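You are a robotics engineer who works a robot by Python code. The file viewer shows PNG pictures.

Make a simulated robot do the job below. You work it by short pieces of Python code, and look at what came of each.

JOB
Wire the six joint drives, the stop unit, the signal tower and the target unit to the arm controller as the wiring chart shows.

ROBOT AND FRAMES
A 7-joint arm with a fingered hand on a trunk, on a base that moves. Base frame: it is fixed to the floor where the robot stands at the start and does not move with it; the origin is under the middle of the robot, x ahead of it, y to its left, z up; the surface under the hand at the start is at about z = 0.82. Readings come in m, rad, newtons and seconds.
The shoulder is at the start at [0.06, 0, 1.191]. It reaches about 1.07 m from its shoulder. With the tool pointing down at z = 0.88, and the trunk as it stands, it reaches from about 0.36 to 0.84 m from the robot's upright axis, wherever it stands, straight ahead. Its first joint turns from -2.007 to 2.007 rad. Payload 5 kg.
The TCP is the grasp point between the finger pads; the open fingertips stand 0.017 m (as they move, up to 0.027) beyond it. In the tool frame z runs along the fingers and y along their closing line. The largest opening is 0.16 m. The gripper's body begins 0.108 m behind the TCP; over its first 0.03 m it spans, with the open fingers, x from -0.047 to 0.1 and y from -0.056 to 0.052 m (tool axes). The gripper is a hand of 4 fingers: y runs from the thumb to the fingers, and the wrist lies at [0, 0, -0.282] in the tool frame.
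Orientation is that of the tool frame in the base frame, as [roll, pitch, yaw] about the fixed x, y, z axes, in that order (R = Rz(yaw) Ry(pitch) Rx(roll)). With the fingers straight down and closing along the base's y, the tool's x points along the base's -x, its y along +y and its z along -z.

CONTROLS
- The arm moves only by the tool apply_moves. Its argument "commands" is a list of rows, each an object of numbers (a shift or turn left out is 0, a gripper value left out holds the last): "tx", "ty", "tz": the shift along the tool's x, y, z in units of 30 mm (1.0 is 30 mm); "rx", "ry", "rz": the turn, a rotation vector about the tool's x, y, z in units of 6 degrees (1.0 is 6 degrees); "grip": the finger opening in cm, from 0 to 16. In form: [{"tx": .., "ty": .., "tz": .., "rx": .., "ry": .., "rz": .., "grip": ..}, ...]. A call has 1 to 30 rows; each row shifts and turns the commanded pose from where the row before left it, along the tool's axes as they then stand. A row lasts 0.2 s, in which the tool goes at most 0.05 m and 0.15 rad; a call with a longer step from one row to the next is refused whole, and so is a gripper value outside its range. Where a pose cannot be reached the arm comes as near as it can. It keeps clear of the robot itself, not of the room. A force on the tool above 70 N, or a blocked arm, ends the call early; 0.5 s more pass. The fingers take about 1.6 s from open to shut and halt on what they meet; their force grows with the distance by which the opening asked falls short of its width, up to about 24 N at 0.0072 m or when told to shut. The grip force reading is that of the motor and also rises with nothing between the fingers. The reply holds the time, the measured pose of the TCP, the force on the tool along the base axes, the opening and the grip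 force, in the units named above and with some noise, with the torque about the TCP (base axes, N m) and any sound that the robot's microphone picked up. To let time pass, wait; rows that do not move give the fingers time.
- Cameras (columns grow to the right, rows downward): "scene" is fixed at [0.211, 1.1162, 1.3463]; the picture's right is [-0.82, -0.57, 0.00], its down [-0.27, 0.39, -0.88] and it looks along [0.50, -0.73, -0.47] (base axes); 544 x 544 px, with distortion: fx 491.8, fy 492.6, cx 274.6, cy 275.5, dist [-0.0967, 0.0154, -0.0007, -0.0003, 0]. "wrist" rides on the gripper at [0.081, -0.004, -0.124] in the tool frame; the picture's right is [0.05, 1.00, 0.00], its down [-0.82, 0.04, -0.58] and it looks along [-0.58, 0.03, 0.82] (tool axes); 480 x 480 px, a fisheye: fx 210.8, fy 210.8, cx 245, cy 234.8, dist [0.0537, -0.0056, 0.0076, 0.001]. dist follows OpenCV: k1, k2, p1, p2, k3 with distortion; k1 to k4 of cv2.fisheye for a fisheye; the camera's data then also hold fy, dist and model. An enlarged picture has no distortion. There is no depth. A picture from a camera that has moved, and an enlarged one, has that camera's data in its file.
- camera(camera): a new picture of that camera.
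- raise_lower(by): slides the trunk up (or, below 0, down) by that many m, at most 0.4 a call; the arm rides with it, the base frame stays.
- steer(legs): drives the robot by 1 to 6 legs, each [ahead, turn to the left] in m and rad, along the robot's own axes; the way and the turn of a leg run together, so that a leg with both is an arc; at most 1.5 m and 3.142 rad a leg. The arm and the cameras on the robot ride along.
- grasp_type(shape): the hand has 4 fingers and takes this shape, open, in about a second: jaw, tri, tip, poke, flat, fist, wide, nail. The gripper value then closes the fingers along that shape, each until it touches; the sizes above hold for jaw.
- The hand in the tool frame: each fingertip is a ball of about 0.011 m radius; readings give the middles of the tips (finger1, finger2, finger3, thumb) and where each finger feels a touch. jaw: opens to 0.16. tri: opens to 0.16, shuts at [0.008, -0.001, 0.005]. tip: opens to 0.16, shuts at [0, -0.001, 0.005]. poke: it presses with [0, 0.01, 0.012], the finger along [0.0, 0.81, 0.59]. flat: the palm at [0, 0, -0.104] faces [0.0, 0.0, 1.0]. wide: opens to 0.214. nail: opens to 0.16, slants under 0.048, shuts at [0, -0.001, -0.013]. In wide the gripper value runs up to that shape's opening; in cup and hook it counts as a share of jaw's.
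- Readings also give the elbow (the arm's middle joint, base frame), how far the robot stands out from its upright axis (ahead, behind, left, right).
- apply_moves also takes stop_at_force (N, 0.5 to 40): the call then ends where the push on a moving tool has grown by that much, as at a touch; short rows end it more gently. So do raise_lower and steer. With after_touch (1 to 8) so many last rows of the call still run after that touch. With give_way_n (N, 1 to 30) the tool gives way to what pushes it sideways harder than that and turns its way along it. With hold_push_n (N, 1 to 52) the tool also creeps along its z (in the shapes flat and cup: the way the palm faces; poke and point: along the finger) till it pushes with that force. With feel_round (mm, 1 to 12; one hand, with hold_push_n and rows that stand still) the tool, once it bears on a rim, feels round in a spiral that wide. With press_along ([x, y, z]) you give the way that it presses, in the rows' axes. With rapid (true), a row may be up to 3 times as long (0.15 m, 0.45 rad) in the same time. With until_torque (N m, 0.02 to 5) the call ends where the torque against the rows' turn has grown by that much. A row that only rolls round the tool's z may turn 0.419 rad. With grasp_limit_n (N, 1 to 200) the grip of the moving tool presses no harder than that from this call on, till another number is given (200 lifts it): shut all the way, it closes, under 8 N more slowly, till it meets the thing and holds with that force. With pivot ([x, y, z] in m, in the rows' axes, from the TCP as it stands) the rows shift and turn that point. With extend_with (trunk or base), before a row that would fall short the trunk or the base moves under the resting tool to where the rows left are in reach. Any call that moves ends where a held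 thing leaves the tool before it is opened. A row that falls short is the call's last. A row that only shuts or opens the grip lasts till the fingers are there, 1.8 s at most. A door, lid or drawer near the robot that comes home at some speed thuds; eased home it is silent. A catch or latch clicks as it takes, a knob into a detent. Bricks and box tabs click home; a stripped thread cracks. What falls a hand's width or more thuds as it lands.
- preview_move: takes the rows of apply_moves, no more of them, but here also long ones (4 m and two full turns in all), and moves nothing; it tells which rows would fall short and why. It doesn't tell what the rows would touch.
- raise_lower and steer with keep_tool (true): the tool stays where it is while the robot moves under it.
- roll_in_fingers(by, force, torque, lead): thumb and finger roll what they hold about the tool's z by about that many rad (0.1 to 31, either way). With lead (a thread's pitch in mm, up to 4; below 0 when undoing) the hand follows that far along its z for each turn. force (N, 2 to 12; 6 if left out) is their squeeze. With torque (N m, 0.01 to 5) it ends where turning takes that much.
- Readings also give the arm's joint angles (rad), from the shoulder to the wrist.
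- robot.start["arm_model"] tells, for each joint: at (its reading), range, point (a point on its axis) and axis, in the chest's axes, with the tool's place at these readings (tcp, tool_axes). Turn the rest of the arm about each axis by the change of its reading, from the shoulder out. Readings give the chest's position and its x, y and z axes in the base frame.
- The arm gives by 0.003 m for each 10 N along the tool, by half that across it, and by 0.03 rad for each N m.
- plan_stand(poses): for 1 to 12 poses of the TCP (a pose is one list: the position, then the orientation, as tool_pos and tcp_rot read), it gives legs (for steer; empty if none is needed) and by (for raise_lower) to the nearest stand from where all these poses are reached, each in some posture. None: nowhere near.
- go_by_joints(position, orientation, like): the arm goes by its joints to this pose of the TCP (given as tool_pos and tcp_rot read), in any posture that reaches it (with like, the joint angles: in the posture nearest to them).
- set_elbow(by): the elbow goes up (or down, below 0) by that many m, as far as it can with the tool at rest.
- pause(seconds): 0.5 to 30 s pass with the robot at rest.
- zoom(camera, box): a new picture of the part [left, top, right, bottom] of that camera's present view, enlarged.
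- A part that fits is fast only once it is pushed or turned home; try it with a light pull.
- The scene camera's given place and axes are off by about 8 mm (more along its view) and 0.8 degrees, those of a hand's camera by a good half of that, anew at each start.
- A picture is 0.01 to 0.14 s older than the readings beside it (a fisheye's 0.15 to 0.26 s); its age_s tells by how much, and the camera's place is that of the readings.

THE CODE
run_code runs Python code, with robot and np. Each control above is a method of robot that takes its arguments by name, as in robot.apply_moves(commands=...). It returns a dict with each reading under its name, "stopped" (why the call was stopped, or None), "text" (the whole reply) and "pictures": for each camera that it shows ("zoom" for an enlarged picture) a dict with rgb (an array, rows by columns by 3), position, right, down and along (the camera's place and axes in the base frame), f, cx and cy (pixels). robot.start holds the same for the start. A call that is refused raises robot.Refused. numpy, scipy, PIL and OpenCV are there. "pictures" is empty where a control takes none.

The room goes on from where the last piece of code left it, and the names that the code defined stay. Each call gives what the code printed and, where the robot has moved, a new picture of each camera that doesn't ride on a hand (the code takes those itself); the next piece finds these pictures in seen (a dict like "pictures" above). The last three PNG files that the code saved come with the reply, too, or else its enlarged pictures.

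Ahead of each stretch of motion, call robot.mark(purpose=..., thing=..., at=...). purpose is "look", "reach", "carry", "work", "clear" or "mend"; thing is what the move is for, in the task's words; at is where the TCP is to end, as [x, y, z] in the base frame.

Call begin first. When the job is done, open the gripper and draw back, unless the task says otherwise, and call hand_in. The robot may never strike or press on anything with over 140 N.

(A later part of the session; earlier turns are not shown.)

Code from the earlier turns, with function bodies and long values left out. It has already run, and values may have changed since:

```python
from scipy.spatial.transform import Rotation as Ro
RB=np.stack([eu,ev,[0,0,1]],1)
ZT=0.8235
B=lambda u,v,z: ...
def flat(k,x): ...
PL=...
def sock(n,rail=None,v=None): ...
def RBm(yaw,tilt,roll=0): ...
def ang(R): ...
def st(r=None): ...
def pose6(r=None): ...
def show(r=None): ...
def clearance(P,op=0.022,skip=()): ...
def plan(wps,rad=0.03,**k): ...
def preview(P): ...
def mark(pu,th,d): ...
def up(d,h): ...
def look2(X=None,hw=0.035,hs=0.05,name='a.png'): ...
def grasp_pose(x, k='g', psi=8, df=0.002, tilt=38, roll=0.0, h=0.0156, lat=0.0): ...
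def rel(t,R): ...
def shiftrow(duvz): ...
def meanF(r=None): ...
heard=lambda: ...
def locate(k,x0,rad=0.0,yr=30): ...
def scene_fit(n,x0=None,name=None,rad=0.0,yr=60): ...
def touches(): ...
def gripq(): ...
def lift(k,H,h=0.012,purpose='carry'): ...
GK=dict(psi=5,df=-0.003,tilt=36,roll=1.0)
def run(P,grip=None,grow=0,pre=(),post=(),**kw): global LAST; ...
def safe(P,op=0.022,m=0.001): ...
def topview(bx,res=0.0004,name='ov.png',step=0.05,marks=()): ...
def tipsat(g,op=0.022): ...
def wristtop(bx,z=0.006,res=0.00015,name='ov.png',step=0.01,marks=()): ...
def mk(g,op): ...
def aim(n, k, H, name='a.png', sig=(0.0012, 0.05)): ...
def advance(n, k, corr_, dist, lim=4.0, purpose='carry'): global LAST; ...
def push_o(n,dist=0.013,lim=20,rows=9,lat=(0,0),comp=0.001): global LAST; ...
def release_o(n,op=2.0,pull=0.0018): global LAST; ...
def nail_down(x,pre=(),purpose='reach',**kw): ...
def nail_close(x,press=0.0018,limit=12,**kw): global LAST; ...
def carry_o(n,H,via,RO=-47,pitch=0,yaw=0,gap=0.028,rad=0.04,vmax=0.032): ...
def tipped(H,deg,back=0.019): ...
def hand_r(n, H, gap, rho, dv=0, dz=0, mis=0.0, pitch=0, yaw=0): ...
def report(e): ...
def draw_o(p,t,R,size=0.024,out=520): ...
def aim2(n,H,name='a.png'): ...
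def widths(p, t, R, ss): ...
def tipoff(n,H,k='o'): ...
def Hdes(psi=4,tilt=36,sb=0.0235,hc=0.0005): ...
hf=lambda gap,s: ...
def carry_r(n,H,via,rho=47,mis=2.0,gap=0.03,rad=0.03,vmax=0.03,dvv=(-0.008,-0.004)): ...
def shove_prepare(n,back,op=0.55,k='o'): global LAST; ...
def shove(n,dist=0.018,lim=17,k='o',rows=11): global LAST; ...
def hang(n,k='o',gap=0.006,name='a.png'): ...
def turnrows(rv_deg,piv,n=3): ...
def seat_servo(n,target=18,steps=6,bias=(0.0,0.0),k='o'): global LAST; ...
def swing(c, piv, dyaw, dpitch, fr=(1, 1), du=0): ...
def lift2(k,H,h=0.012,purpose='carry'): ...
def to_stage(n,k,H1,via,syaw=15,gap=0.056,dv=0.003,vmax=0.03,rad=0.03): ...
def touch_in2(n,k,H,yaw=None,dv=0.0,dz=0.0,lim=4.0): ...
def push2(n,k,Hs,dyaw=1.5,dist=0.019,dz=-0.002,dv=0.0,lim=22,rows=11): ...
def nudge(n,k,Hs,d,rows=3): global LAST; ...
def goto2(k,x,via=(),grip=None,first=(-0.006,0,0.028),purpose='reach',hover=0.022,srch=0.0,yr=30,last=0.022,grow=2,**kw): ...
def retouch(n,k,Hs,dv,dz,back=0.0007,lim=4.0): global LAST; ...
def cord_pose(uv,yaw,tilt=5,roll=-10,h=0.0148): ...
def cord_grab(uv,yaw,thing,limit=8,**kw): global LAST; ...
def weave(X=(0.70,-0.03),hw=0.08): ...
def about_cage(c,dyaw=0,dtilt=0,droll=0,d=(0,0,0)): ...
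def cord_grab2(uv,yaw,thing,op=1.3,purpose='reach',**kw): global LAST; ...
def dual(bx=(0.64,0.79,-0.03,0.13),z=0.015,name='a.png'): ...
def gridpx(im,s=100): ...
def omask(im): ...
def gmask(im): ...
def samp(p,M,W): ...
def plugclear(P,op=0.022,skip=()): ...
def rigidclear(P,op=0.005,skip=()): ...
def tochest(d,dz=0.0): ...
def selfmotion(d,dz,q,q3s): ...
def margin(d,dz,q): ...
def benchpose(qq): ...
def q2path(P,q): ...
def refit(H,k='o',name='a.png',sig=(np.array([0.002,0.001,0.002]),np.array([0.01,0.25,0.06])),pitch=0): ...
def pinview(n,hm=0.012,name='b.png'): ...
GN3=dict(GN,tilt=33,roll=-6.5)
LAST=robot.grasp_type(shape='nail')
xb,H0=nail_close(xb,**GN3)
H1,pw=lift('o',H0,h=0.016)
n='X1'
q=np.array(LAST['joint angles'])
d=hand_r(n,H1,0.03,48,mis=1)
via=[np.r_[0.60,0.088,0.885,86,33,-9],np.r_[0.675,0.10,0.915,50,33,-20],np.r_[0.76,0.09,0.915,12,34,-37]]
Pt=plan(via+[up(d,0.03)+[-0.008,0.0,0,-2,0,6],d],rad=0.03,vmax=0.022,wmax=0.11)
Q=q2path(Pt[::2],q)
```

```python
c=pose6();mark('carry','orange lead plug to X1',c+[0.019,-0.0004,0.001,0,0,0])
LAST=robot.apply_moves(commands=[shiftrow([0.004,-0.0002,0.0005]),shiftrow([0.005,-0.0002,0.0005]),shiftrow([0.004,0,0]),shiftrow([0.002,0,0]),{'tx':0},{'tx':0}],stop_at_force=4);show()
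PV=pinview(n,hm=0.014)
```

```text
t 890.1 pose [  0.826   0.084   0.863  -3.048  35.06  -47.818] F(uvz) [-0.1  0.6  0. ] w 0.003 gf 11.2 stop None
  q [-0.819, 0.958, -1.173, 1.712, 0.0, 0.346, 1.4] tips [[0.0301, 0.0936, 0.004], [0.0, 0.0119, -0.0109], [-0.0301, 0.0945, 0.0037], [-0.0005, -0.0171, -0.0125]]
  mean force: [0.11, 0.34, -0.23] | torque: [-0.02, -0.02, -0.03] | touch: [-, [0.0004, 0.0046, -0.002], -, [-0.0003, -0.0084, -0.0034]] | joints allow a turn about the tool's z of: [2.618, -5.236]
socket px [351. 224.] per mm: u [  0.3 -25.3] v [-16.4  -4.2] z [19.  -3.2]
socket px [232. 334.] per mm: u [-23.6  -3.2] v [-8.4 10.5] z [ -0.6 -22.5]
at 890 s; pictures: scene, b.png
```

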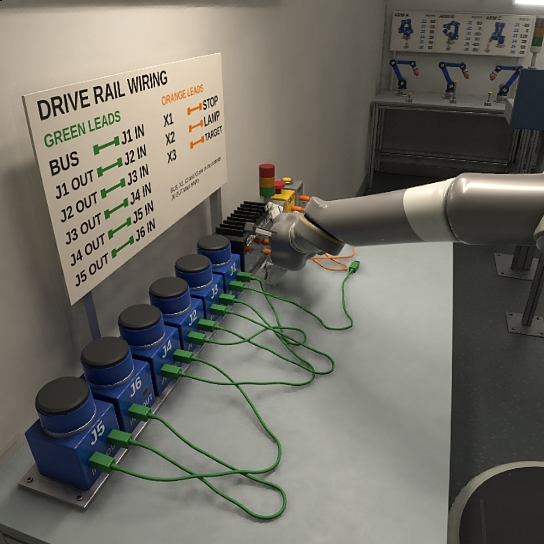

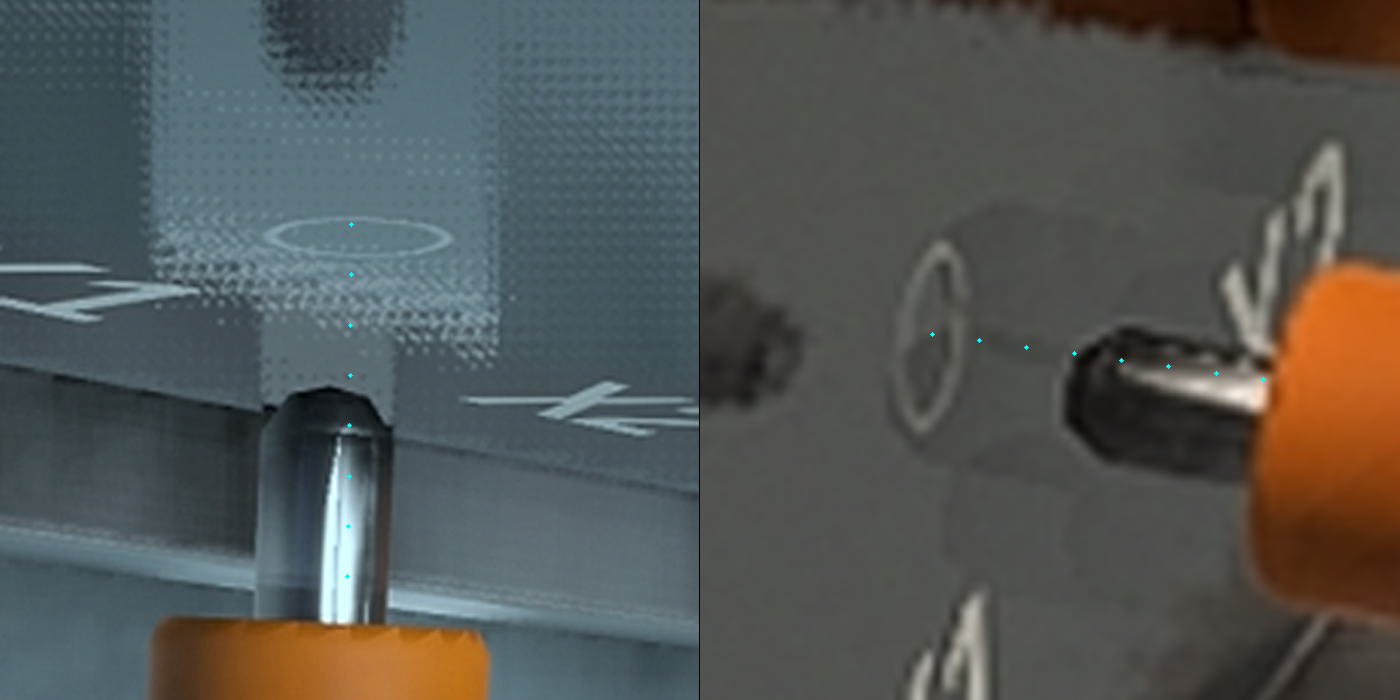

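```python
c=pose6();piv=RB.T@sock(n)+[-0.006,0.0004,-0.0012]
e=swing(c,piv,-2.2,-2.8)+[0.002,-0.0004,0.0012,0,0,0];print(e-c,clearance([e+[0.009,0,0,0,0,0]],0.005))
P=np.r_[[c+(e-c)*0.5,e],[e+[x_,0,0,0,0,0] for x_ in np.arange(0.0012,0.0115,0.0012)]]
pv=preview(P);assert 'every row is in reach' in pv
mark('carry','orange lead plug to X1',e+[0.007,0,0,0,0,0]);run(P,stop_at_force=4.0);print('went %.1f'%((pose6()[0]-e[0])*1e3));show()
PV=pinview(n,hm=0.02)
```

```text
[ 0.002  0.001  0.002  0.894 -4.172 -0.073] {'table': 0.0064, 'plate': 0.0143, 'cyl': -0.0037, 'ctl': 0.0099, 'fins': -0.0007}
went 6.5
t 892.4 pose [  0.835   0.085   0.865  -2.366  30.794 -47.95 ] F(uvz) [-0.4  0.   0.4] w 0.0027 gf 24.1 stop stopped in row 9: the force on the tool changed by as much as was asked; the commanded pose now lies on the row's line, as far along as the tool got
  q [-0.784, 0.977, -1.161, 1.62, -0.031, 0.485, 1.356] tips [[0.0299, 0.0952, 0.0039], [0.0, 0.0119, -0.0109], [-0.0301, 0.0945, 0.0037], [-0.0005, -0.0171, -0.0125]]
  torque: [0.04, -0.06, -0.02] | touch: [[0.0337, 0.0887, 0.0098], [-0.0012, 0.0051, -0.0016], -, [0.0006, -0.0093, -0.0027]] | joints allow a turn about the tool's z of: [2.618, -5.061] | stopped in row 9: the force on the tool changed by as much as was asked; the commanded pose now lies on the row's line, as far along as the tool got
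socket px [352. 262.] per mm: u [  0.4 -17.8] v [-11.5  -1.3] z [13.3 -0.6]
socket px [267. 339.] per mm: u [-16.5  -2.3] v [-5.8  7.3] z [ -0.4 -15.8]
at 892 s; pictures: scene, b.png
```

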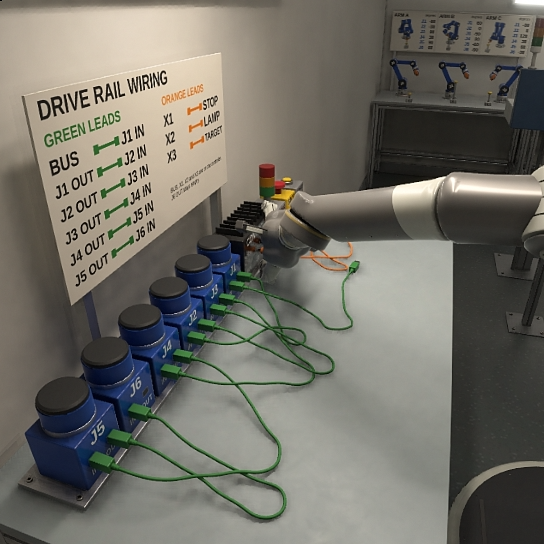

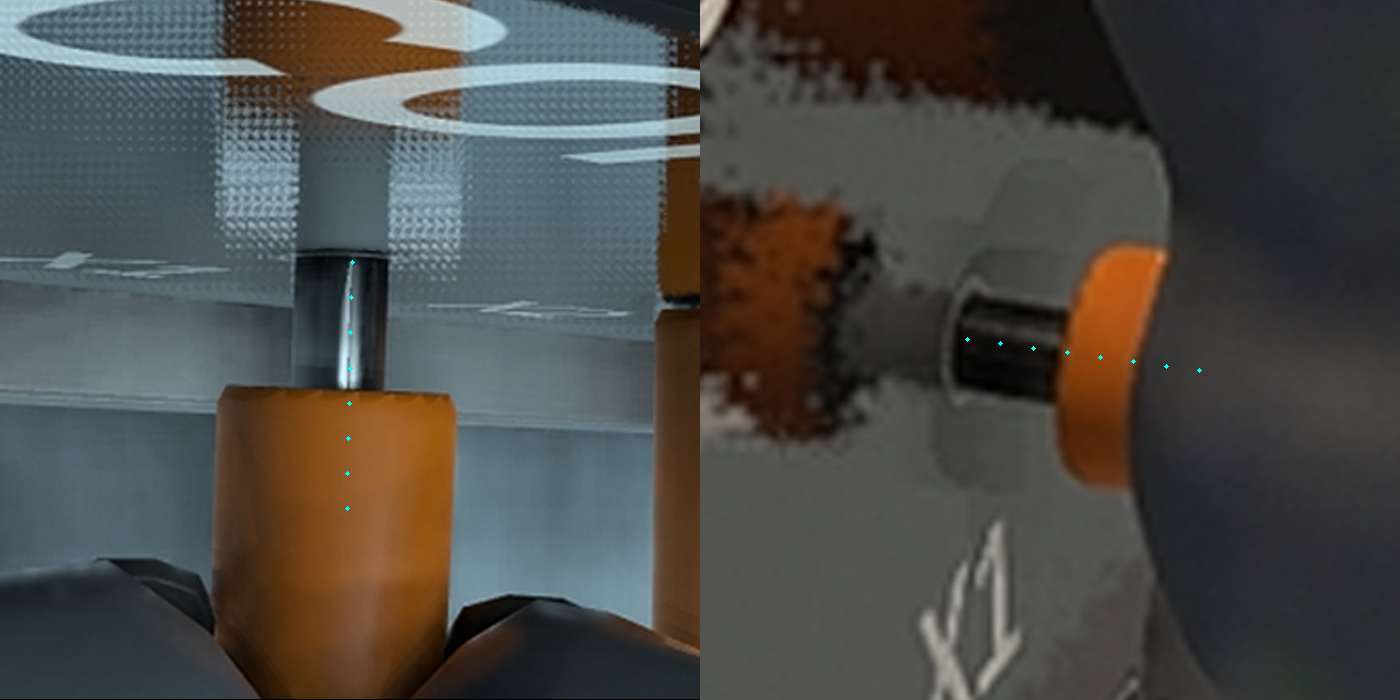

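```python
c=pose6();S_=RB.T@sock(n)
def rollabout(c,piv,a):
    Rx=Ro.from_euler('x',-a,degrees=True).as_matrix();return np.r_[piv+Rx@(c[:3]-piv),ang(RB@Rx@RB.T@RBm(*c[3:]))]
e=rollabout(c,S_,2.2);print(e-c,clearance([e+[0.004,0,0,0,0,0]],0.005))
P=np.r_[[c+(e-c)*0.5+[0.0005,0,0,0,0,0]],[e+[x_,0,0,0,0,0] for x_ in np.arange(0.0012,0.0085,0.0012)]]
mark('work','orange lead plug into X1',e+[0.005,0,0,0,0,0]);run(P,post=[{'tx':0}],stop_at_force=10);print('went %.1f'%((pose6()[0]-c[0])*1e3),heard());show()
PV=pinview(n,hm=0.026)
```

```text
[ 0.    -0.     0.    -0.107  0.142 -2.198] {'table': 0.0028, 'plate': 0.0116, 'cyl': -0.0083, 'ctl': 0.0113, 'fins': -0.0}
went 3.2 []
t 894.5 pose [  0.838   0.084   0.867  -1.712  30.559 -50.268] F(uvz) [-0.1 -0.8  0. ] w 0.0026 gf 23.8 stop stopped in row 8: the force on the tool changed by as much as was asked; the commanded pose now lies on the row's line, as far along as the tool got
  q [-0.794, 1.011, -1.178, 1.611, -0.042, 0.485, 1.363] tips [[0.0299, 0.0952, 0.0039], [0.0, 0.0119, -0.0109], [-0.0301, 0.0945, 0.0037], [-0.0005, -0.0171, -0.0125]]
  torque: [-0.03, -0.06, 0.0] | touch: [[0.0286, 0.0883, 0.0105], [-0.0014, 0.0046, -0.0015], -, [0.0013, -0.0087, -0.0008]] | joints allow a turn about the tool's z of: [2.618, -5.061] | stopped in row 8: the force on the tool changed by as much as was asked; the commanded pose now lies on the row's line, as far along as the tool got
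socket px [352. 282.] per mm: u [  0.4 -13.6] v [-8.6 -0.9] z [10.5 -0.2]
socket px [286. 341.] per mm: u [-12.7  -1.7] v [-4.5  5.7] z [ -0.3 -12.1]
at 895 s; pictures: scene, b.png
```

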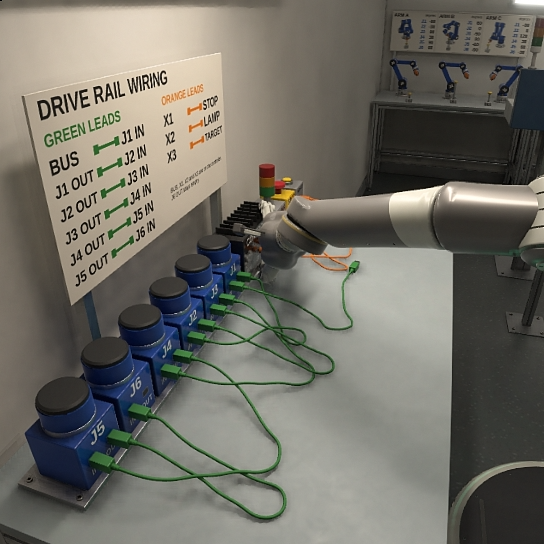

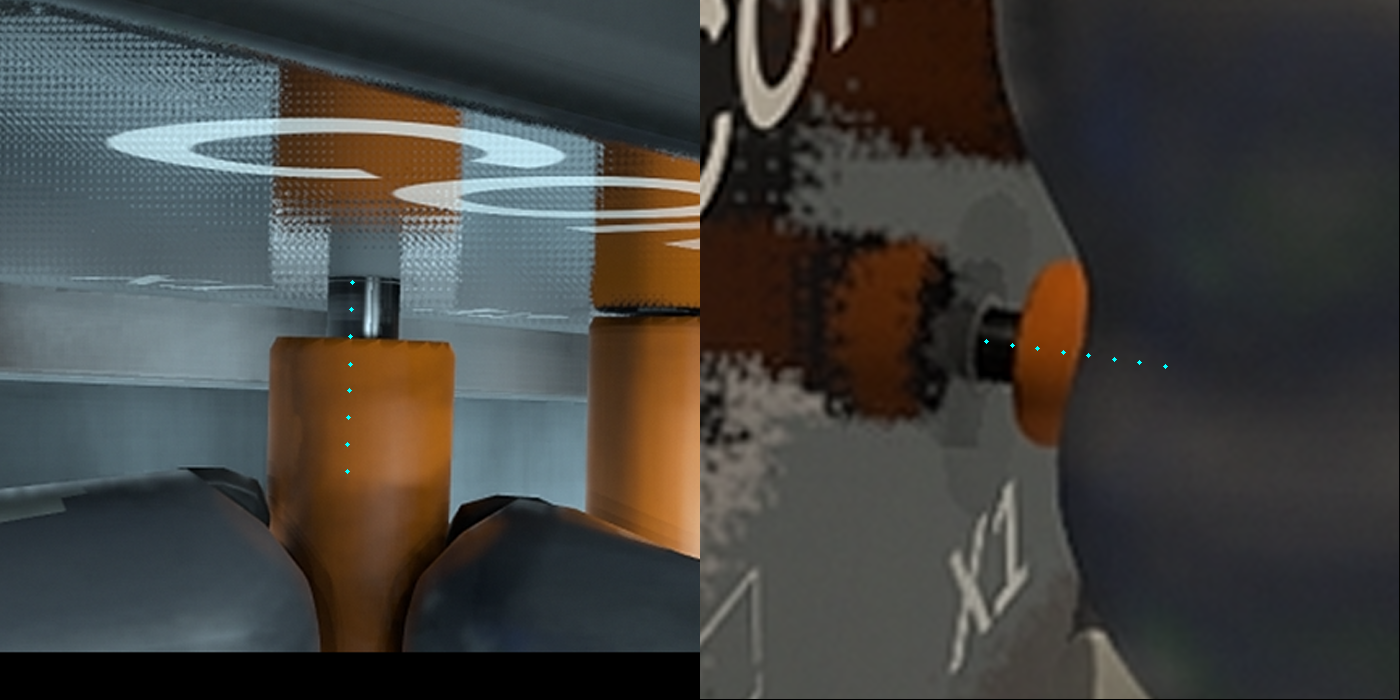

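```python
mark('work','orange lead plug into X1, change to the fingertip pinch',pose6())
LAST=robot.apply_moves(commands=[{'grip':1.6}]);print(meanF(),touches())
c=pose6();hov=np.r_[0.785,0.098,0.93,-5,37,-20]
P=safe(plan([c+[-0.024,0,0.001,0,0,0],c+[-0.032,0.002,0.03,0,1,8],hov],vmax=0.016,wmax=0.1,rad=0.012)[0:],0.016,m=-0.009);print(clearance(P[2:],0.016))
run(P);LAST=robot.grasp_type(shape='tip');show()
tS,RS=hang(n,gap=0.0046)
for rho in(15,18,21):
  for mis in(0,2):
    d=hand_r(n,Hdes(psi=4),0.0,rho,mis=mis);print(rho,mis,d.round(4),clearance([d],0.01),plugclear([d-[0.0046,0,0,0,0,0]],0.02),rigidclear([d],0.01))
```

```text
[0.051 0.204 0.25 ] [None, None, None, None]
rows 10 {'table': 0.0011, 'plate': 0.0148, 'cyl': -0.003, 'ctl': 0.018}
{'table': 0.0109}
t 899.4 pose [  0.785   0.099   0.928  -5.123  37.118 -20.214] F(uvz) [0.6 0.3 0.2] w 0.1593 gf 0.1 stop None
  q [-0.67, 0.461, -0.974, 1.792, 0.11, 0.461, 1.173] tips [[0.0299, 0.1223, -0.0128], [-0.0001, 0.089, 0.0072], [-0.0306, 0.1236, -0.0146], [0.0001, -0.0895, 0.0048]]
  torque: [-0.01, 0.0, 0.0]
front [-4.6 -0.6 -0.3] ang [ 1.4 -0.3 -0.2] [92, 78] [0.7 0.8 0.4]
15 0 [  0.832   0.087   0.87   -4.184  37.071 -14.962] {'ctl': -0.0049, 'fins': 0.0051} {'X2': 0.0031} {'X2': 0.0074, 'X3': 0.0078}
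15 2 [  0.832   0.088   0.87   -6.253  37.604 -14.915] {'ctl': -0.0016, 'fins': 0.0084} {'X2': 0.004} {'X2': 0.0083, 'X3': 0.0101}
18 0 [  0.832   0.087   0.87   -4.248  37.298 -17.954] {'ctl': -0.0049, 'fins': 0.0051} {'X2': 0.004} {'X2': 0.0083, 'X3': 0.0098}
18 2 [  0.832   0.088   0.87   -6.35   37.945 -17.897] {'ctl': -0.0016, 'fins': 0.0084} {'X2': 0.0048} {'X2': 0.0091, 'X3': 0.0118}
21 0 [  0.832   0.088   0.87   -4.327  37.534 -20.945] {'ctl': -0.0049, 'fins': 0.0051} {'X2': 0.0048} {'X2': 0.0091, 'X3': 0.0125}
21 2 [  0.832   0.088   0.87   -6.467  38.298 -20.878] {'ctl': -0.0016, 'fins': 0.0084} {'X2': 0.0055} {'X2': 0.0099, 'X3': 0.0142}
at 899 s; pictures: scene, a.png
```

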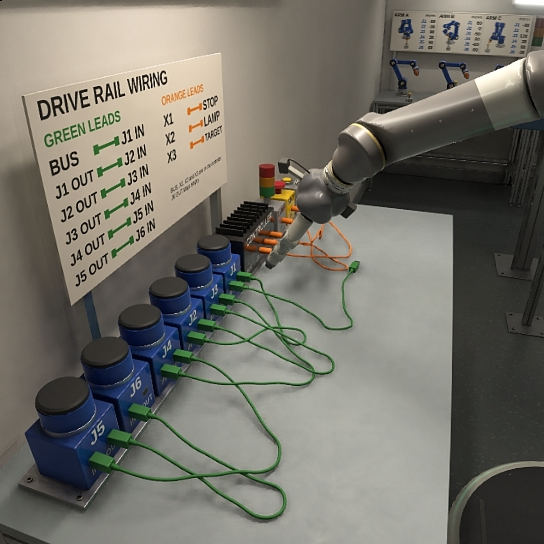

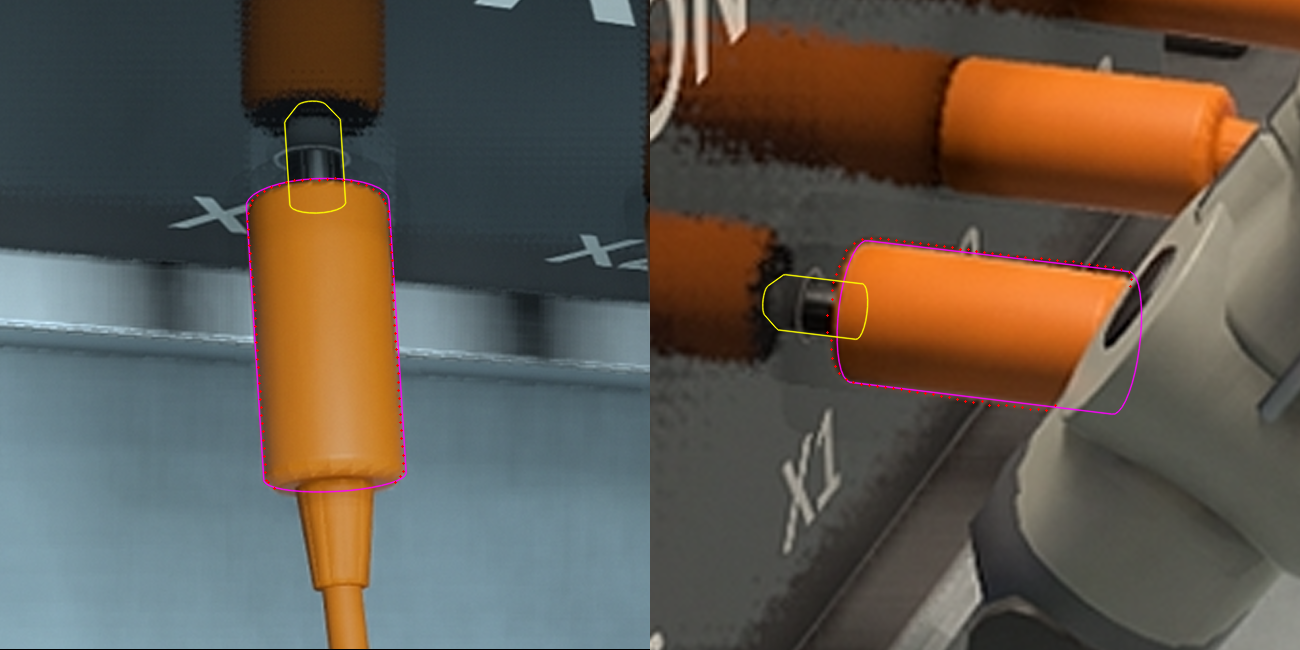

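```python
for rho in(28,32,36):
    d=hand_r(n,Hdes(psi=4),-0.001,rho,mis=1);print(rho,d.round(4),clearance([d],0.01),plugclear([d-[0.0046,0,0,0,0,0]],0.02))
rho=34;HX=Hdes(psi=4);d=hand_r(n,HX,0.0046,rho,mis=1,dv=-0.0005,dz=-0.0003)
nrm=np.r_[-0.25,np.sin(np.radians(rho)),np.cos(np.radians(rho)),0,0,0];hov=d+nrm*0.022
P=safe(plan([d+nrm*0.06+[0,-0.008,0,0,0,6],hov],vmax=0.009,wmax=0.1,rad=0.02),0.022);print(plugclear(P))
mark('reach','orange lead plug in X1',d);run(P,grip=2.1,post=[{'tx':0}]);show()
tS,RS=hang(n,gap=0.0046);rel(tS,RS)
```

```text
28 [  0.833   0.089   0.87   -5.702  38.653 -27.882] {'plate': 0.0188, 'ctl': -0.0028, 'fins': 0.0057} {'X2': 0.0071}
32 [  0.833   0.089   0.87   -5.933  39.117 -31.862] {'plate': 0.0179, 'ctl': 0.001, 'fins': 0.0057} {'X2': 0.0084}
36 [  0.833   0.089   0.869  -6.215  39.623 -35.84 ] {'plate': 0.017, 'ctl': 0.0052, 'fins': 0.006} {'X2': 0.0098}
rows 10 {'ctl': 0.0197}
{}
t 902.1 pose [  0.821   0.101   0.887  -6.041  39.446 -33.552] F(uvz) [ 0.2  0.2 -0.1] w 0.0238 gf 11.3 stop None
  q [-0.766, 0.735, -1.077, 1.752, 0.099, 0.33, 1.323] tips [[0.0293, 0.1188, -0.0113], [0.0002, 0.0126, 0.0037], [-0.0303, 0.1226, -0.0143], [0.0, -0.0263, 0.0025]]
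  torque: [0.0, -0.02, -0.01] | joints allow a turn about the tool's z of: [2.618, -5.236]
front [-4.5 -0.8 -0.2] ang [1.7 0.  0. ] [78, 61] [0.6 0.8 0.7]
  finger [-31.4   3.7  26.8] thumb [-27.9  36.4   6. ] psi 7.7
at 902 s; pictures: scene, a.png
```

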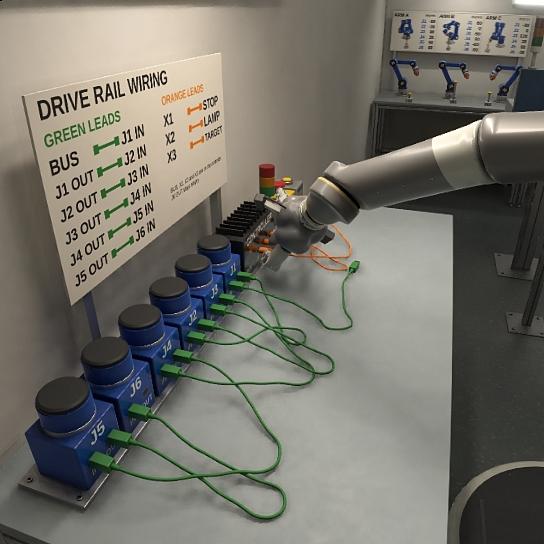

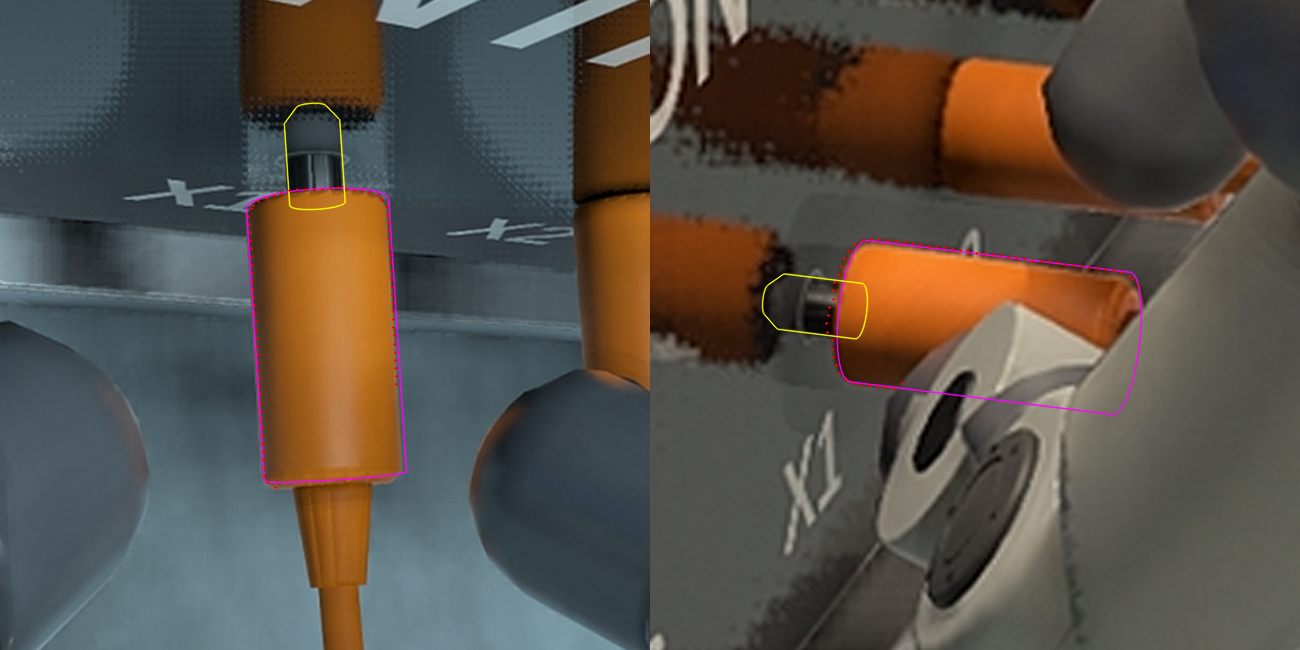

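```python
LAST=robot.apply_moves(commands=[{'tx':0}]);show()
tS,RS=hang(n,gap=0.0046);rel(tS,RS)
P0,Rt=st();T=np.array(LAST['fingertips']);m_=((P0+Rt@(0.5*(T[1]+T[3]))-tS)@RS);print(m_*1e3)
assert LAST['grip_force']<2 and abs(T[1][1]+T[3][1]+0.003)<0.004
want=np.array([-0.023,0.0007,-0.0005])
c=pose6();dl=RB.T@(RS@(want-m_));e=c+np.r_[dl,0,0,0];print(dl,e-d)
P=plan([e+nrm*0.008,e],vmax=0.006,ease=1,rad=0.005);print(clearance(P),plugclear(P))
run(P,post=[{'tx':0}],stop_at_force=3);show()
tS,RS=hang(n,gap=0.0046);rel(tS,RS)
```

```text
t 902.8 pose [  0.821   0.101   0.887  -6.041  39.446 -33.552] F(uvz) [ 1.2  0.3 -0.8] w 0.0217 gf 0.1 stop None
  q [-0.766, 0.735, -1.077, 1.752, 0.099, 0.33, 1.323] tips [[0.0301, 0.1242, -0.0135], [0.0005, 0.0211, 0.0062], [-0.0295, 0.1237, -0.0149], [-0.0004, -0.0238, 0.0049]]
  mean force: [-0.26, -0.2, 0.12] | torque: [0.02, 0.0, -0.01] | joints allow a turn about the tool's z of: [2.618, -5.236]
front [-4.5 -0.6 -0.1] ang [ 0.9 -0.2 -0. ] [90, 60] [0.6 0.8 0.8]
  finger [-30.7  -5.   29.9] thumb [-27.6  32.5   5.4] psi 6.9
[-29.11   13.74   17.651]
[ 0.006 -0.013 -0.018] [ 0.    -0.001  0.     0.026  0.082  0.299]
{'plate': 0.0172, 'ctl': 0.0141} {'X2': 0.0076}
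t 904.3 pose [  0.828   0.088   0.871  -6.041  39.446 -33.552] F(uvz) [-0.9 -0.7  0.1] w 0.0216 gf 0.0 stop None
  q [-0.703, 0.756, -1.03, 1.74, 0.122, 0.288, 1.318] tips [[0.0295, 0.1247, -0.0147], [0.0005, 0.0211, 0.0062], [-0.0295, 0.1237, -0.0149], [0.0002, -0.0226, 0.0032]]
  torque: [-0.02, 0.01, 0.02] | joints allow a turn about the tool's z of: [2.618, -5.236]
front [-4.7 -0.8 -0.3] ang [ 0.6 -0.8 -0.1] [89, 66] [0.6 0.8 0.7]
  finger [-23.7 -18.2  13.1] thumb [-21.1  19.4  -9.2] psi 6.6
at 904 s; pictures: scene, a.png
```

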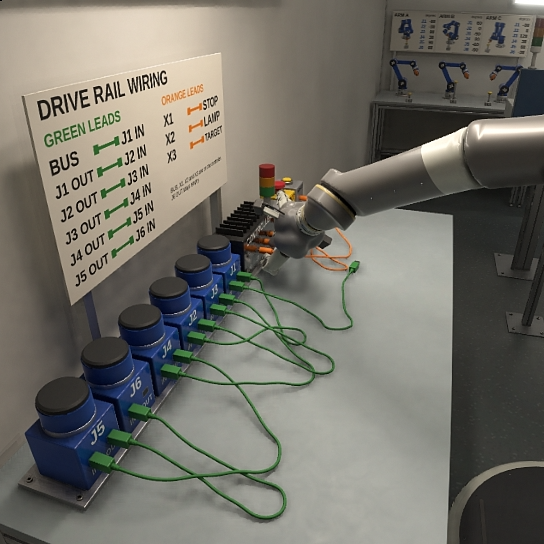

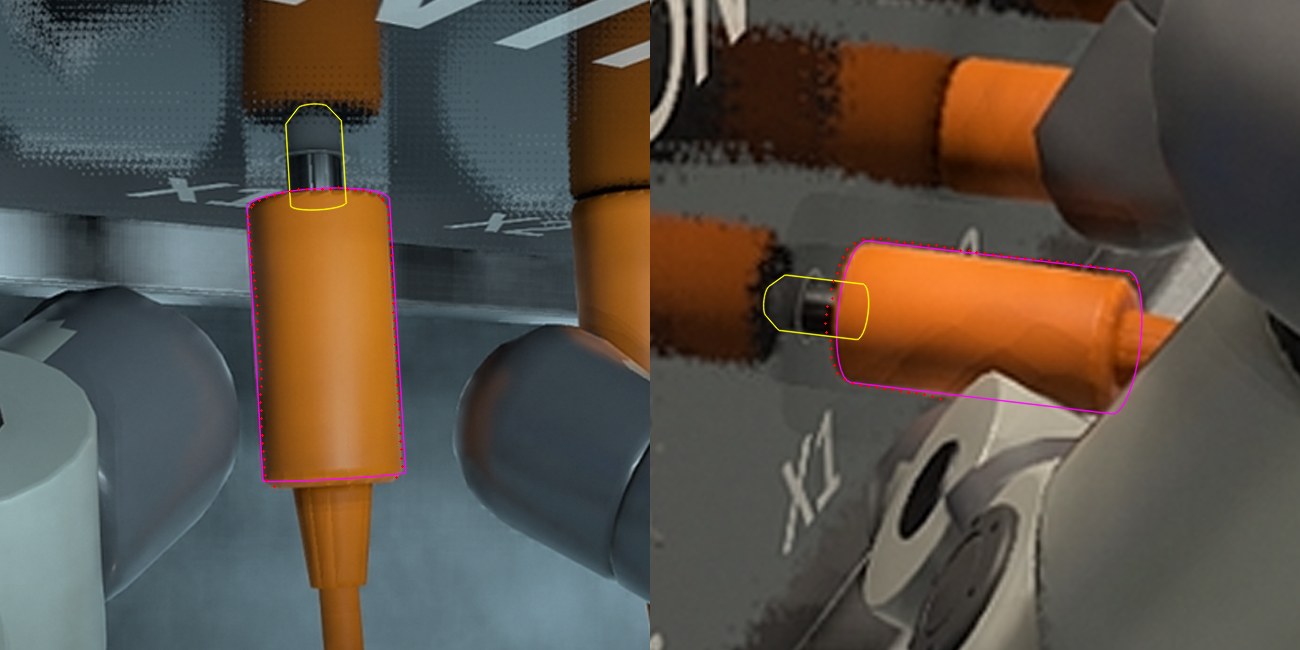

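```python
mark('work','orange lead plug into X1',pose6()+[0.0046,0,-0.0015,0,0,0])
LAST=robot.apply_moves(commands=[shiftrow([-0.0007,0.0003,-0.0017]),{'grip':0}],grasp_limit_n=200);show();gripq()
tS,RS=hang(n,gap=0.0046);rel(tS,RS)
```

```text
t 906.3 pose [  0.829   0.088   0.867  -5.927  39.446 -33.552] F(uvz) [2.5 0.7 0.5] w 0.0103 gf 23.9 stop None
  q [-0.705, 0.756, -1.028, 1.745, 0.124, 0.283, 1.319] tips [[0.0296, 0.0999, 0.0017], [-0.0004, 0.0142, 0.0051], [-0.0303, 0.1012, 0.0021], [0.0004, -0.0164, 0.004]]
  torque: [-0.02, 0.05, 0.02] | touch: [-, [0.0002, 0.0073, 0.0048], -, [0.001, -0.0072, 0.0047]] | joints allow a turn about the tool's z of: [2.618, -5.236]
  normals down: finger 28 thumb -32 w 0.0103 gf 23.9
front [-4.4 -0.7 -0.2] ang [ 0.9 -3.1  0.1] [59, 51] [0.6 1.  1.2]
  finger [-24.5 -12.4   4.5] thumb [-20.6  13.7 -11.1] psi 6.9
at 906 s; pictures: scene, a.png
```

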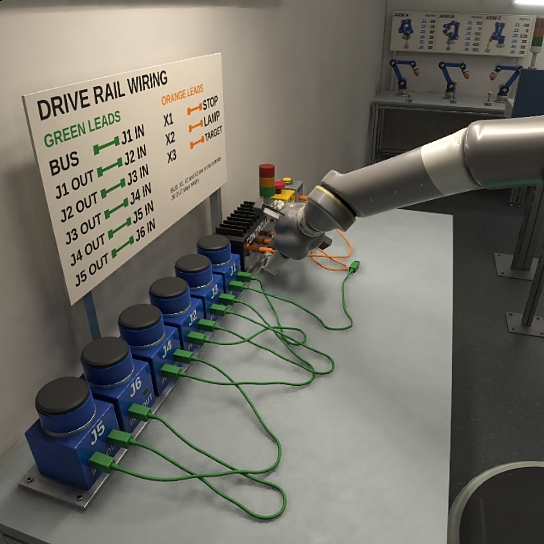

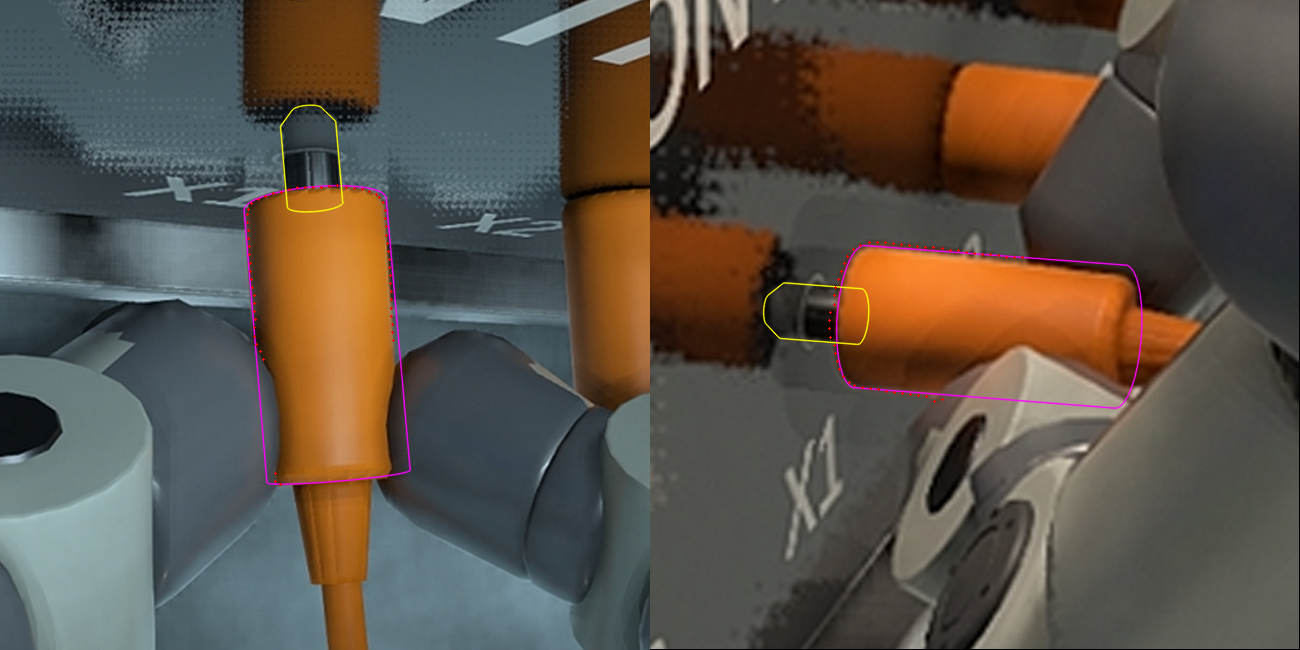

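```python
R_=[shiftrow(np.array([0.0014,0.0,-0.0001])) for i in range(10)]
u0=pose6()[0];LAST=robot.apply_moves(commands=R_+[{'tx':0}],stop_at_force=22);print('went %.1f'%((pose6()[0]-u0)*1e3),heard());show()
PV=pinview(n,hm=0.03,name='c.png')
```

```text
went 5.8 ['heard: snap']
t 908.6 pose [  0.834   0.088   0.867  -5.974  38.926 -33.427] F(uvz) [-17.7   2.4   0.4] w 0.0108 gf 23.9 stop None
  q [-0.686, 0.771, -1.018, 1.712, 0.124, 0.312, 1.314] tips [[0.0304, 0.0992, 0.0032], [-0.0004, 0.0142, 0.0051], [-0.0292, 0.0985, 0.0029], [0.0006, -0.0156, 0.0028]]
  torque: [-0.02, 0.1, 0.02] | touch: [-, [0.0005, 0.0068, 0.0043], -, [0.0009, -0.0077, 0.0041]] | joints allow a turn about the tool's z of: [2.618, -5.236] | heard: snap
socket px [348. 292.] per mm: u [ -0.5 -11.7] v [-9.6 -0.9] z [ 6.6 -2.1]
socket px [295. 342.] per mm: u [-11.   -1.5] v [-3.9  4.9] z [ -0.3 -10.5]
at 909 s; pictures: scene, c.png
```

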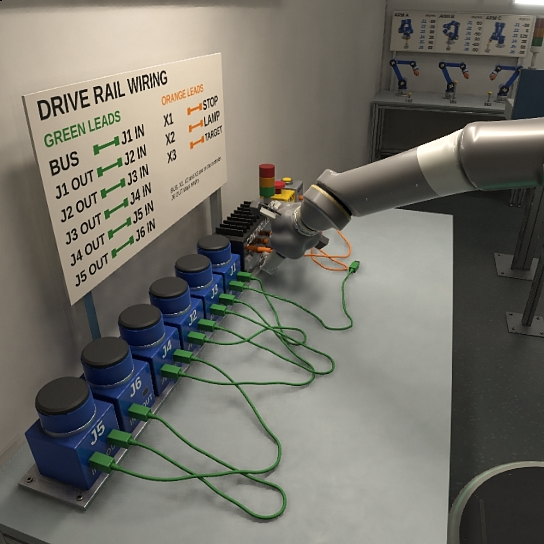

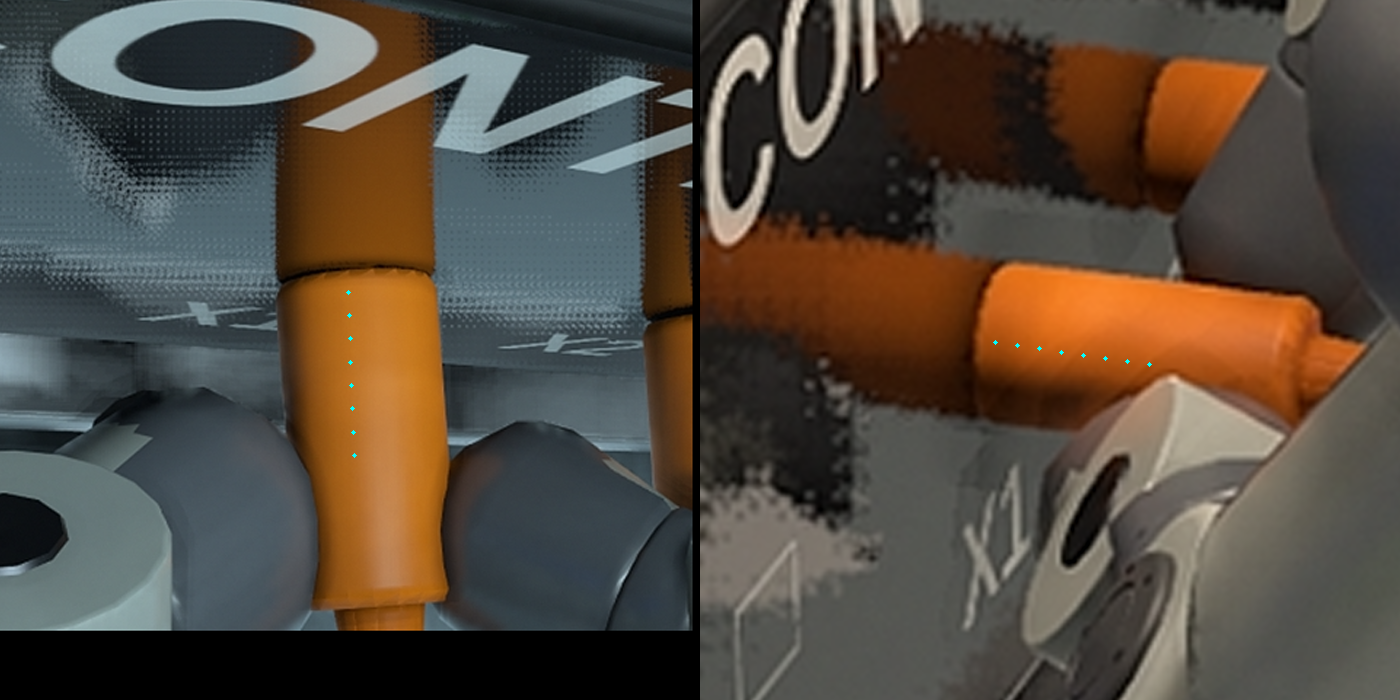

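```python
release_o(n,op=2.1,pull=0.0022)
xg=scene_fit('G6b',np.array([0.653,0.013,-92.0]),rad=0.006,yr=10);PL['G6b']=xg
g=grasp_pose(xg,'g',**GK);print(g,tipsat(g,0.021))
c=pose6();q=np.array(LAST['joint angles'])
hv=up(g,0.03)+[0,0.012,0,0,0,0]
P=plan([c+nrm*0.035,np.r_[0.75,0.085,0.92,-35,36,-12],up(hv,0.025),hv],rad=0.022);print(q2path(P[::2],q))
```

```text
pull F [ 4.1  0.2 -0.2] [] [None, [-0.0003, 0.0058, 0.0046], None, [0.0007, -0.0064, 0.0044]]
t 912.2 pose [  0.832   0.089   0.867  -6.028  39.47  -33.597] F(uvz) [-0.3 -0.   0.2] w 0.0213 gf 0.1 stop None
  q [-0.698, 0.766, -1.025, 1.73, 0.127, 0.291, 1.318] tips [[0.0297, 0.1188, -0.0095], [0.0002, 0.0206, 0.0058], [-0.0307, 0.1249, -0.0161], [-0.0001, -0.0228, 0.0045]]
  mean force: [0.09, 0.17, -0.04] | torque: [0.0, -0.01, 0.02] | joints allow a turn about the tool's z of: [2.618, -5.236]
search [  0.653   0.008 -96.   ] 0.84
G6b scene [  0.652   0.017 -97.937] rms 0.18 85 of 100 was [  0.65    0.016 -67.   ]
[   0.656    0.043    0.838 -102.937   36.       1.   ] {'f': array([0.635, 0.044, 0.013]), 'th': array([0.678, 0.035, 0.015]), 'nail': array([ 0.682,  0.031, -0.002]), 'i1': array([0.532, 0.055, 0.045]), 'i3': array([0.543, 0.102, 0.01 ]), 'i3h': array([ 0.569,  0.085, -0.005])}
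[[-0.178  0.501 -0.25   1.734 -1.262  0.551  2.279  0.   ]
 [-0.198  0.44  -0.25   1.72  -1.086  0.676  2.177  0.   ]
 [-0.181  0.399 -0.25   1.71  -0.942  0.783  2.193  0.   ]
 [-0.161  0.354 -0.25   1.721 -0.863  0.863  2.294  0.   ]
 [-0.173  0.374 -0.25   1.699 -0.909  1.003  2.491  0.   ]
 [-0.176  0.402 -0.25   1.669 -0.938  1.14   2.67   0.   ]
 [-0.17   0.432 -0.25   1.637 -0.954  1.269  2.836  0.   ]
 [-0.155  0.462 -0.25   1.604 -0.961  1.39   2.995  0.   ]
 [-0.139  0.499 -0.25   1.593 -0.953  1.45   3.139  0.   ]]
at 912 s; pictures: scene, b.png
```

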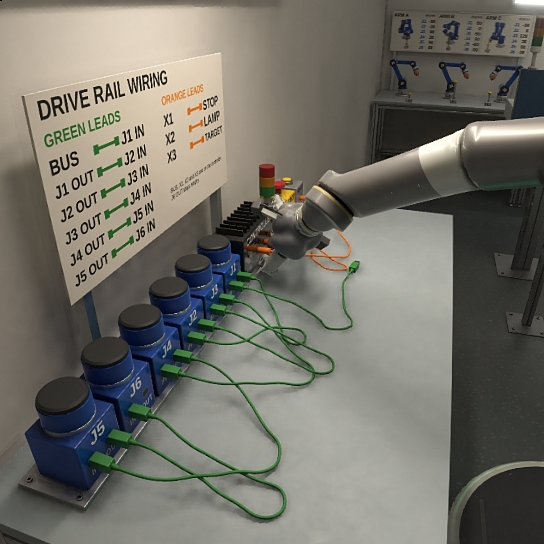

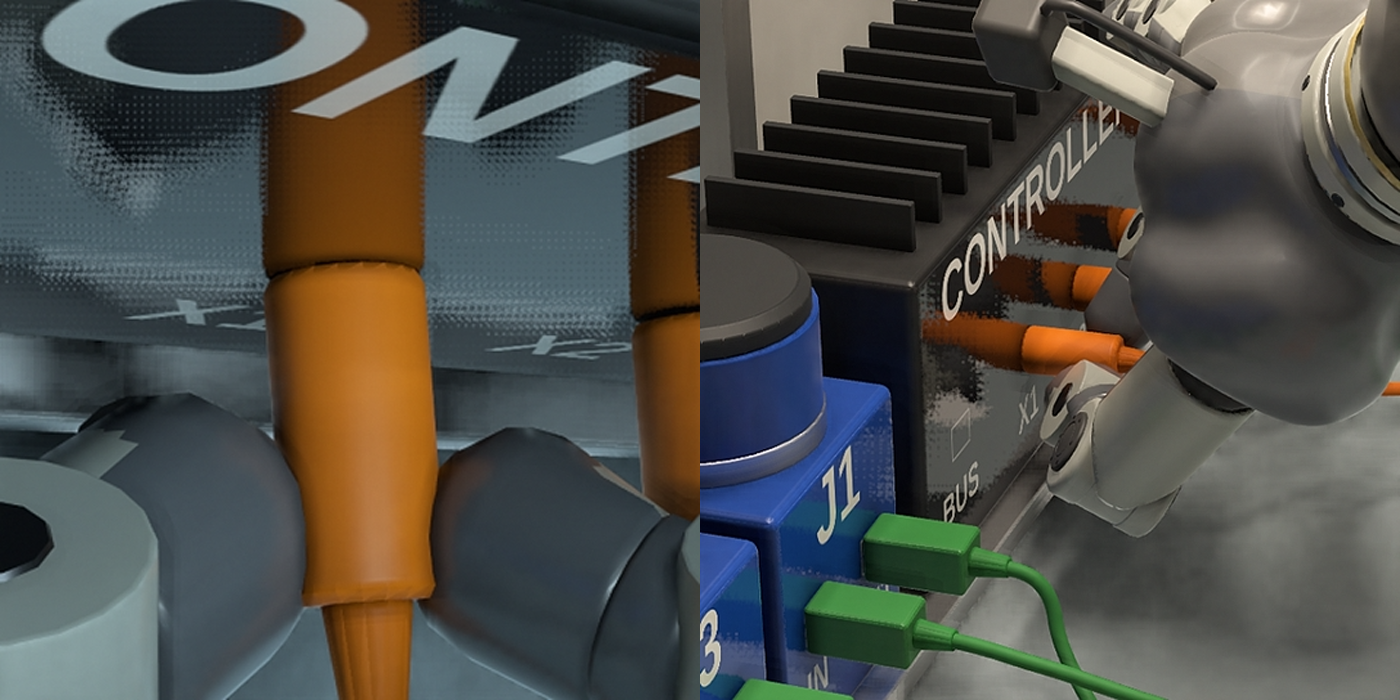

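```python
a_=np.radians(xg[2]);bk=np.r_[-np.cos(a_),-np.sin(a_),0,0,0,0]
hv=up(g,0.018)+bk*0.034
P=safe(plan([c+nrm*0.035,np.r_[0.75,0.095,0.92,-40,36,-12],up(hv,0.025),hv],rad=0.022),0.021);print(plugclear(P[2:]))
mark('reach','green lead plug for BUS',g);run(P,post=[{'tx':0}]);show()
xg,p=locate('g',xg,rad=0.003,yr=8);rel(*flat('g',xg));g=grasp_pose(xg,'g',**GK)
wristtop((0.60,0.74,-0.04,0.11),z=0.005,res=0.0002,name='a.png',marks=mk(g,0.021)+mk(g+bk*0.034,0.021))
```

```text
rows 18 {'table': 0.018, 'ctl': 0.0131}
{}
t 916.2 pose [   0.661    0.078    0.855 -103.054   36.33     0.858] F(uvz) [ 0.3  0.3 -0.2] w 0.0214 gf 0.1 stop None
  q [-0.827, 1.175, -1.518, 1.599, 0.171, 1.466, 2.363] tips [[0.0302, 0.1244, -0.0149], [0.0002, 0.0206, 0.0058], [-0.0307, 0.1249, -0.0161], [-0.0001, -0.0228, 0.0045]]
  torque: [-0.02, 0.0, 0.03] | joints allow a turn about the tool's z of: [1.571, -6.283]
search [  0.653   0.018 -93.937] 1.0
plug [  0.652   0.021 -97.316] rms 1.84 n 90
  finger [-56.8 -19.8  24.1] thumb [-53.5  23.5  25.6] psi 5.7
at 916 s; pictures: scene, a.png
```

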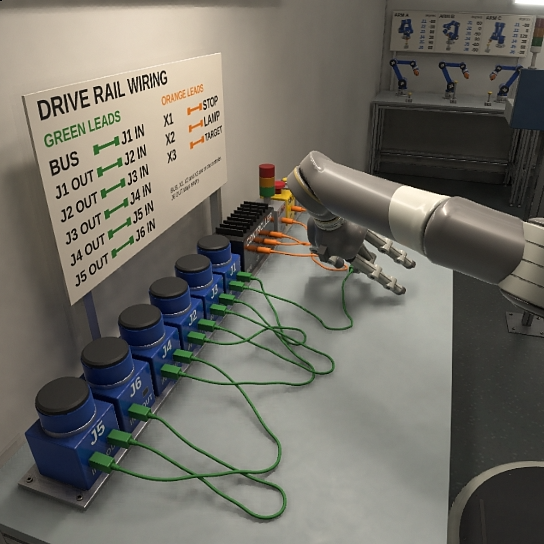

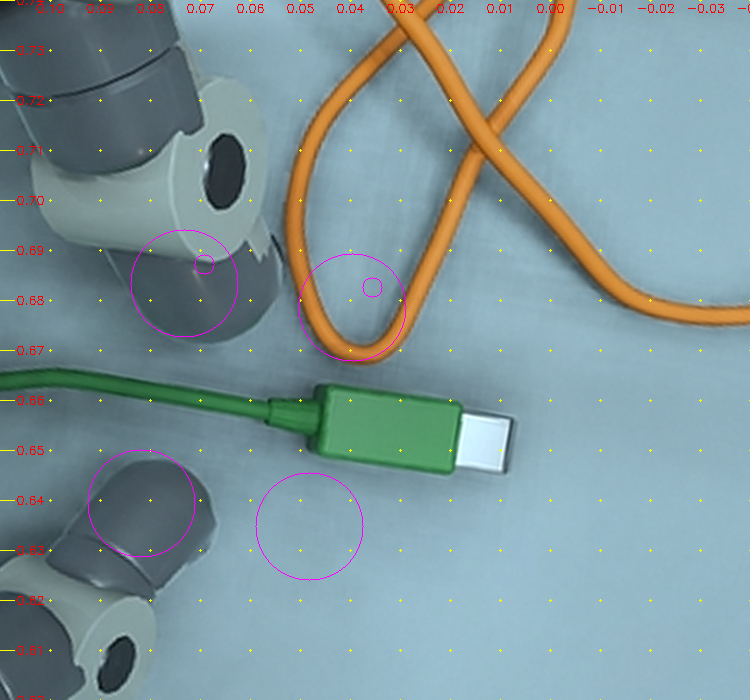

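```python
print('elbow',RB.T@np.array(LAST['elbow']))
a_=np.radians(xg[2]);bk=np.r_[-np.cos(a_),-np.sin(a_),0,0,0,0]
P=plan([up(g,0.0035)+bk*0.032,up(g,0.003)-bk*0.002],vmax=0.005,ease=1,rad=0.008);pv=preview(P);assert 'every row is in reach' in pv,pv
run(P,stop_at_force=3.0);show()
xg,p=locate('g',xg,rad=0.003,yr=8);rel(*flat('g',xg));g=grasp_pose(xg,'g',**GK);print((pose6()-g)[:3]*1e3)
look2(X=B(0.66,0.03,ZT+0.008),hw=0.04,hs=0.04,name='b.png')
```

```text
elbow [0.371 0.467 1.09 ]
t 918.6 pose [   0.654    0.044    0.843 -102.599   35.529    0.96 ] F(uvz) [ 0.6 -0.8 -0.8] w 0.0214 gf 0.1 stop None
  q [-0.785, 1.169, -1.503, 1.646, 0.23, 1.374, 2.334] tips [[0.0302, 0.1244, -0.0149], [0.0002, 0.0206, 0.0058], [-0.0307, 0.1249, -0.0161], [-0.0001, -0.0228, 0.0045]]
  torque: [0.01, 0.03, -0.01] | joints allow a turn about the tool's z of: [1.571, -6.283]
search [  0.649   0.018 -99.316] 0.99
plug [  0.651   0.015 -97.855] rms 0.45 n 94
  finger [-27.6 -21.8  11.5] thumb [-25.   21.5  13.1] psi 4.7
[-0.888  2.794  4.726]
at 919 s; pictures: scene, b.png
```

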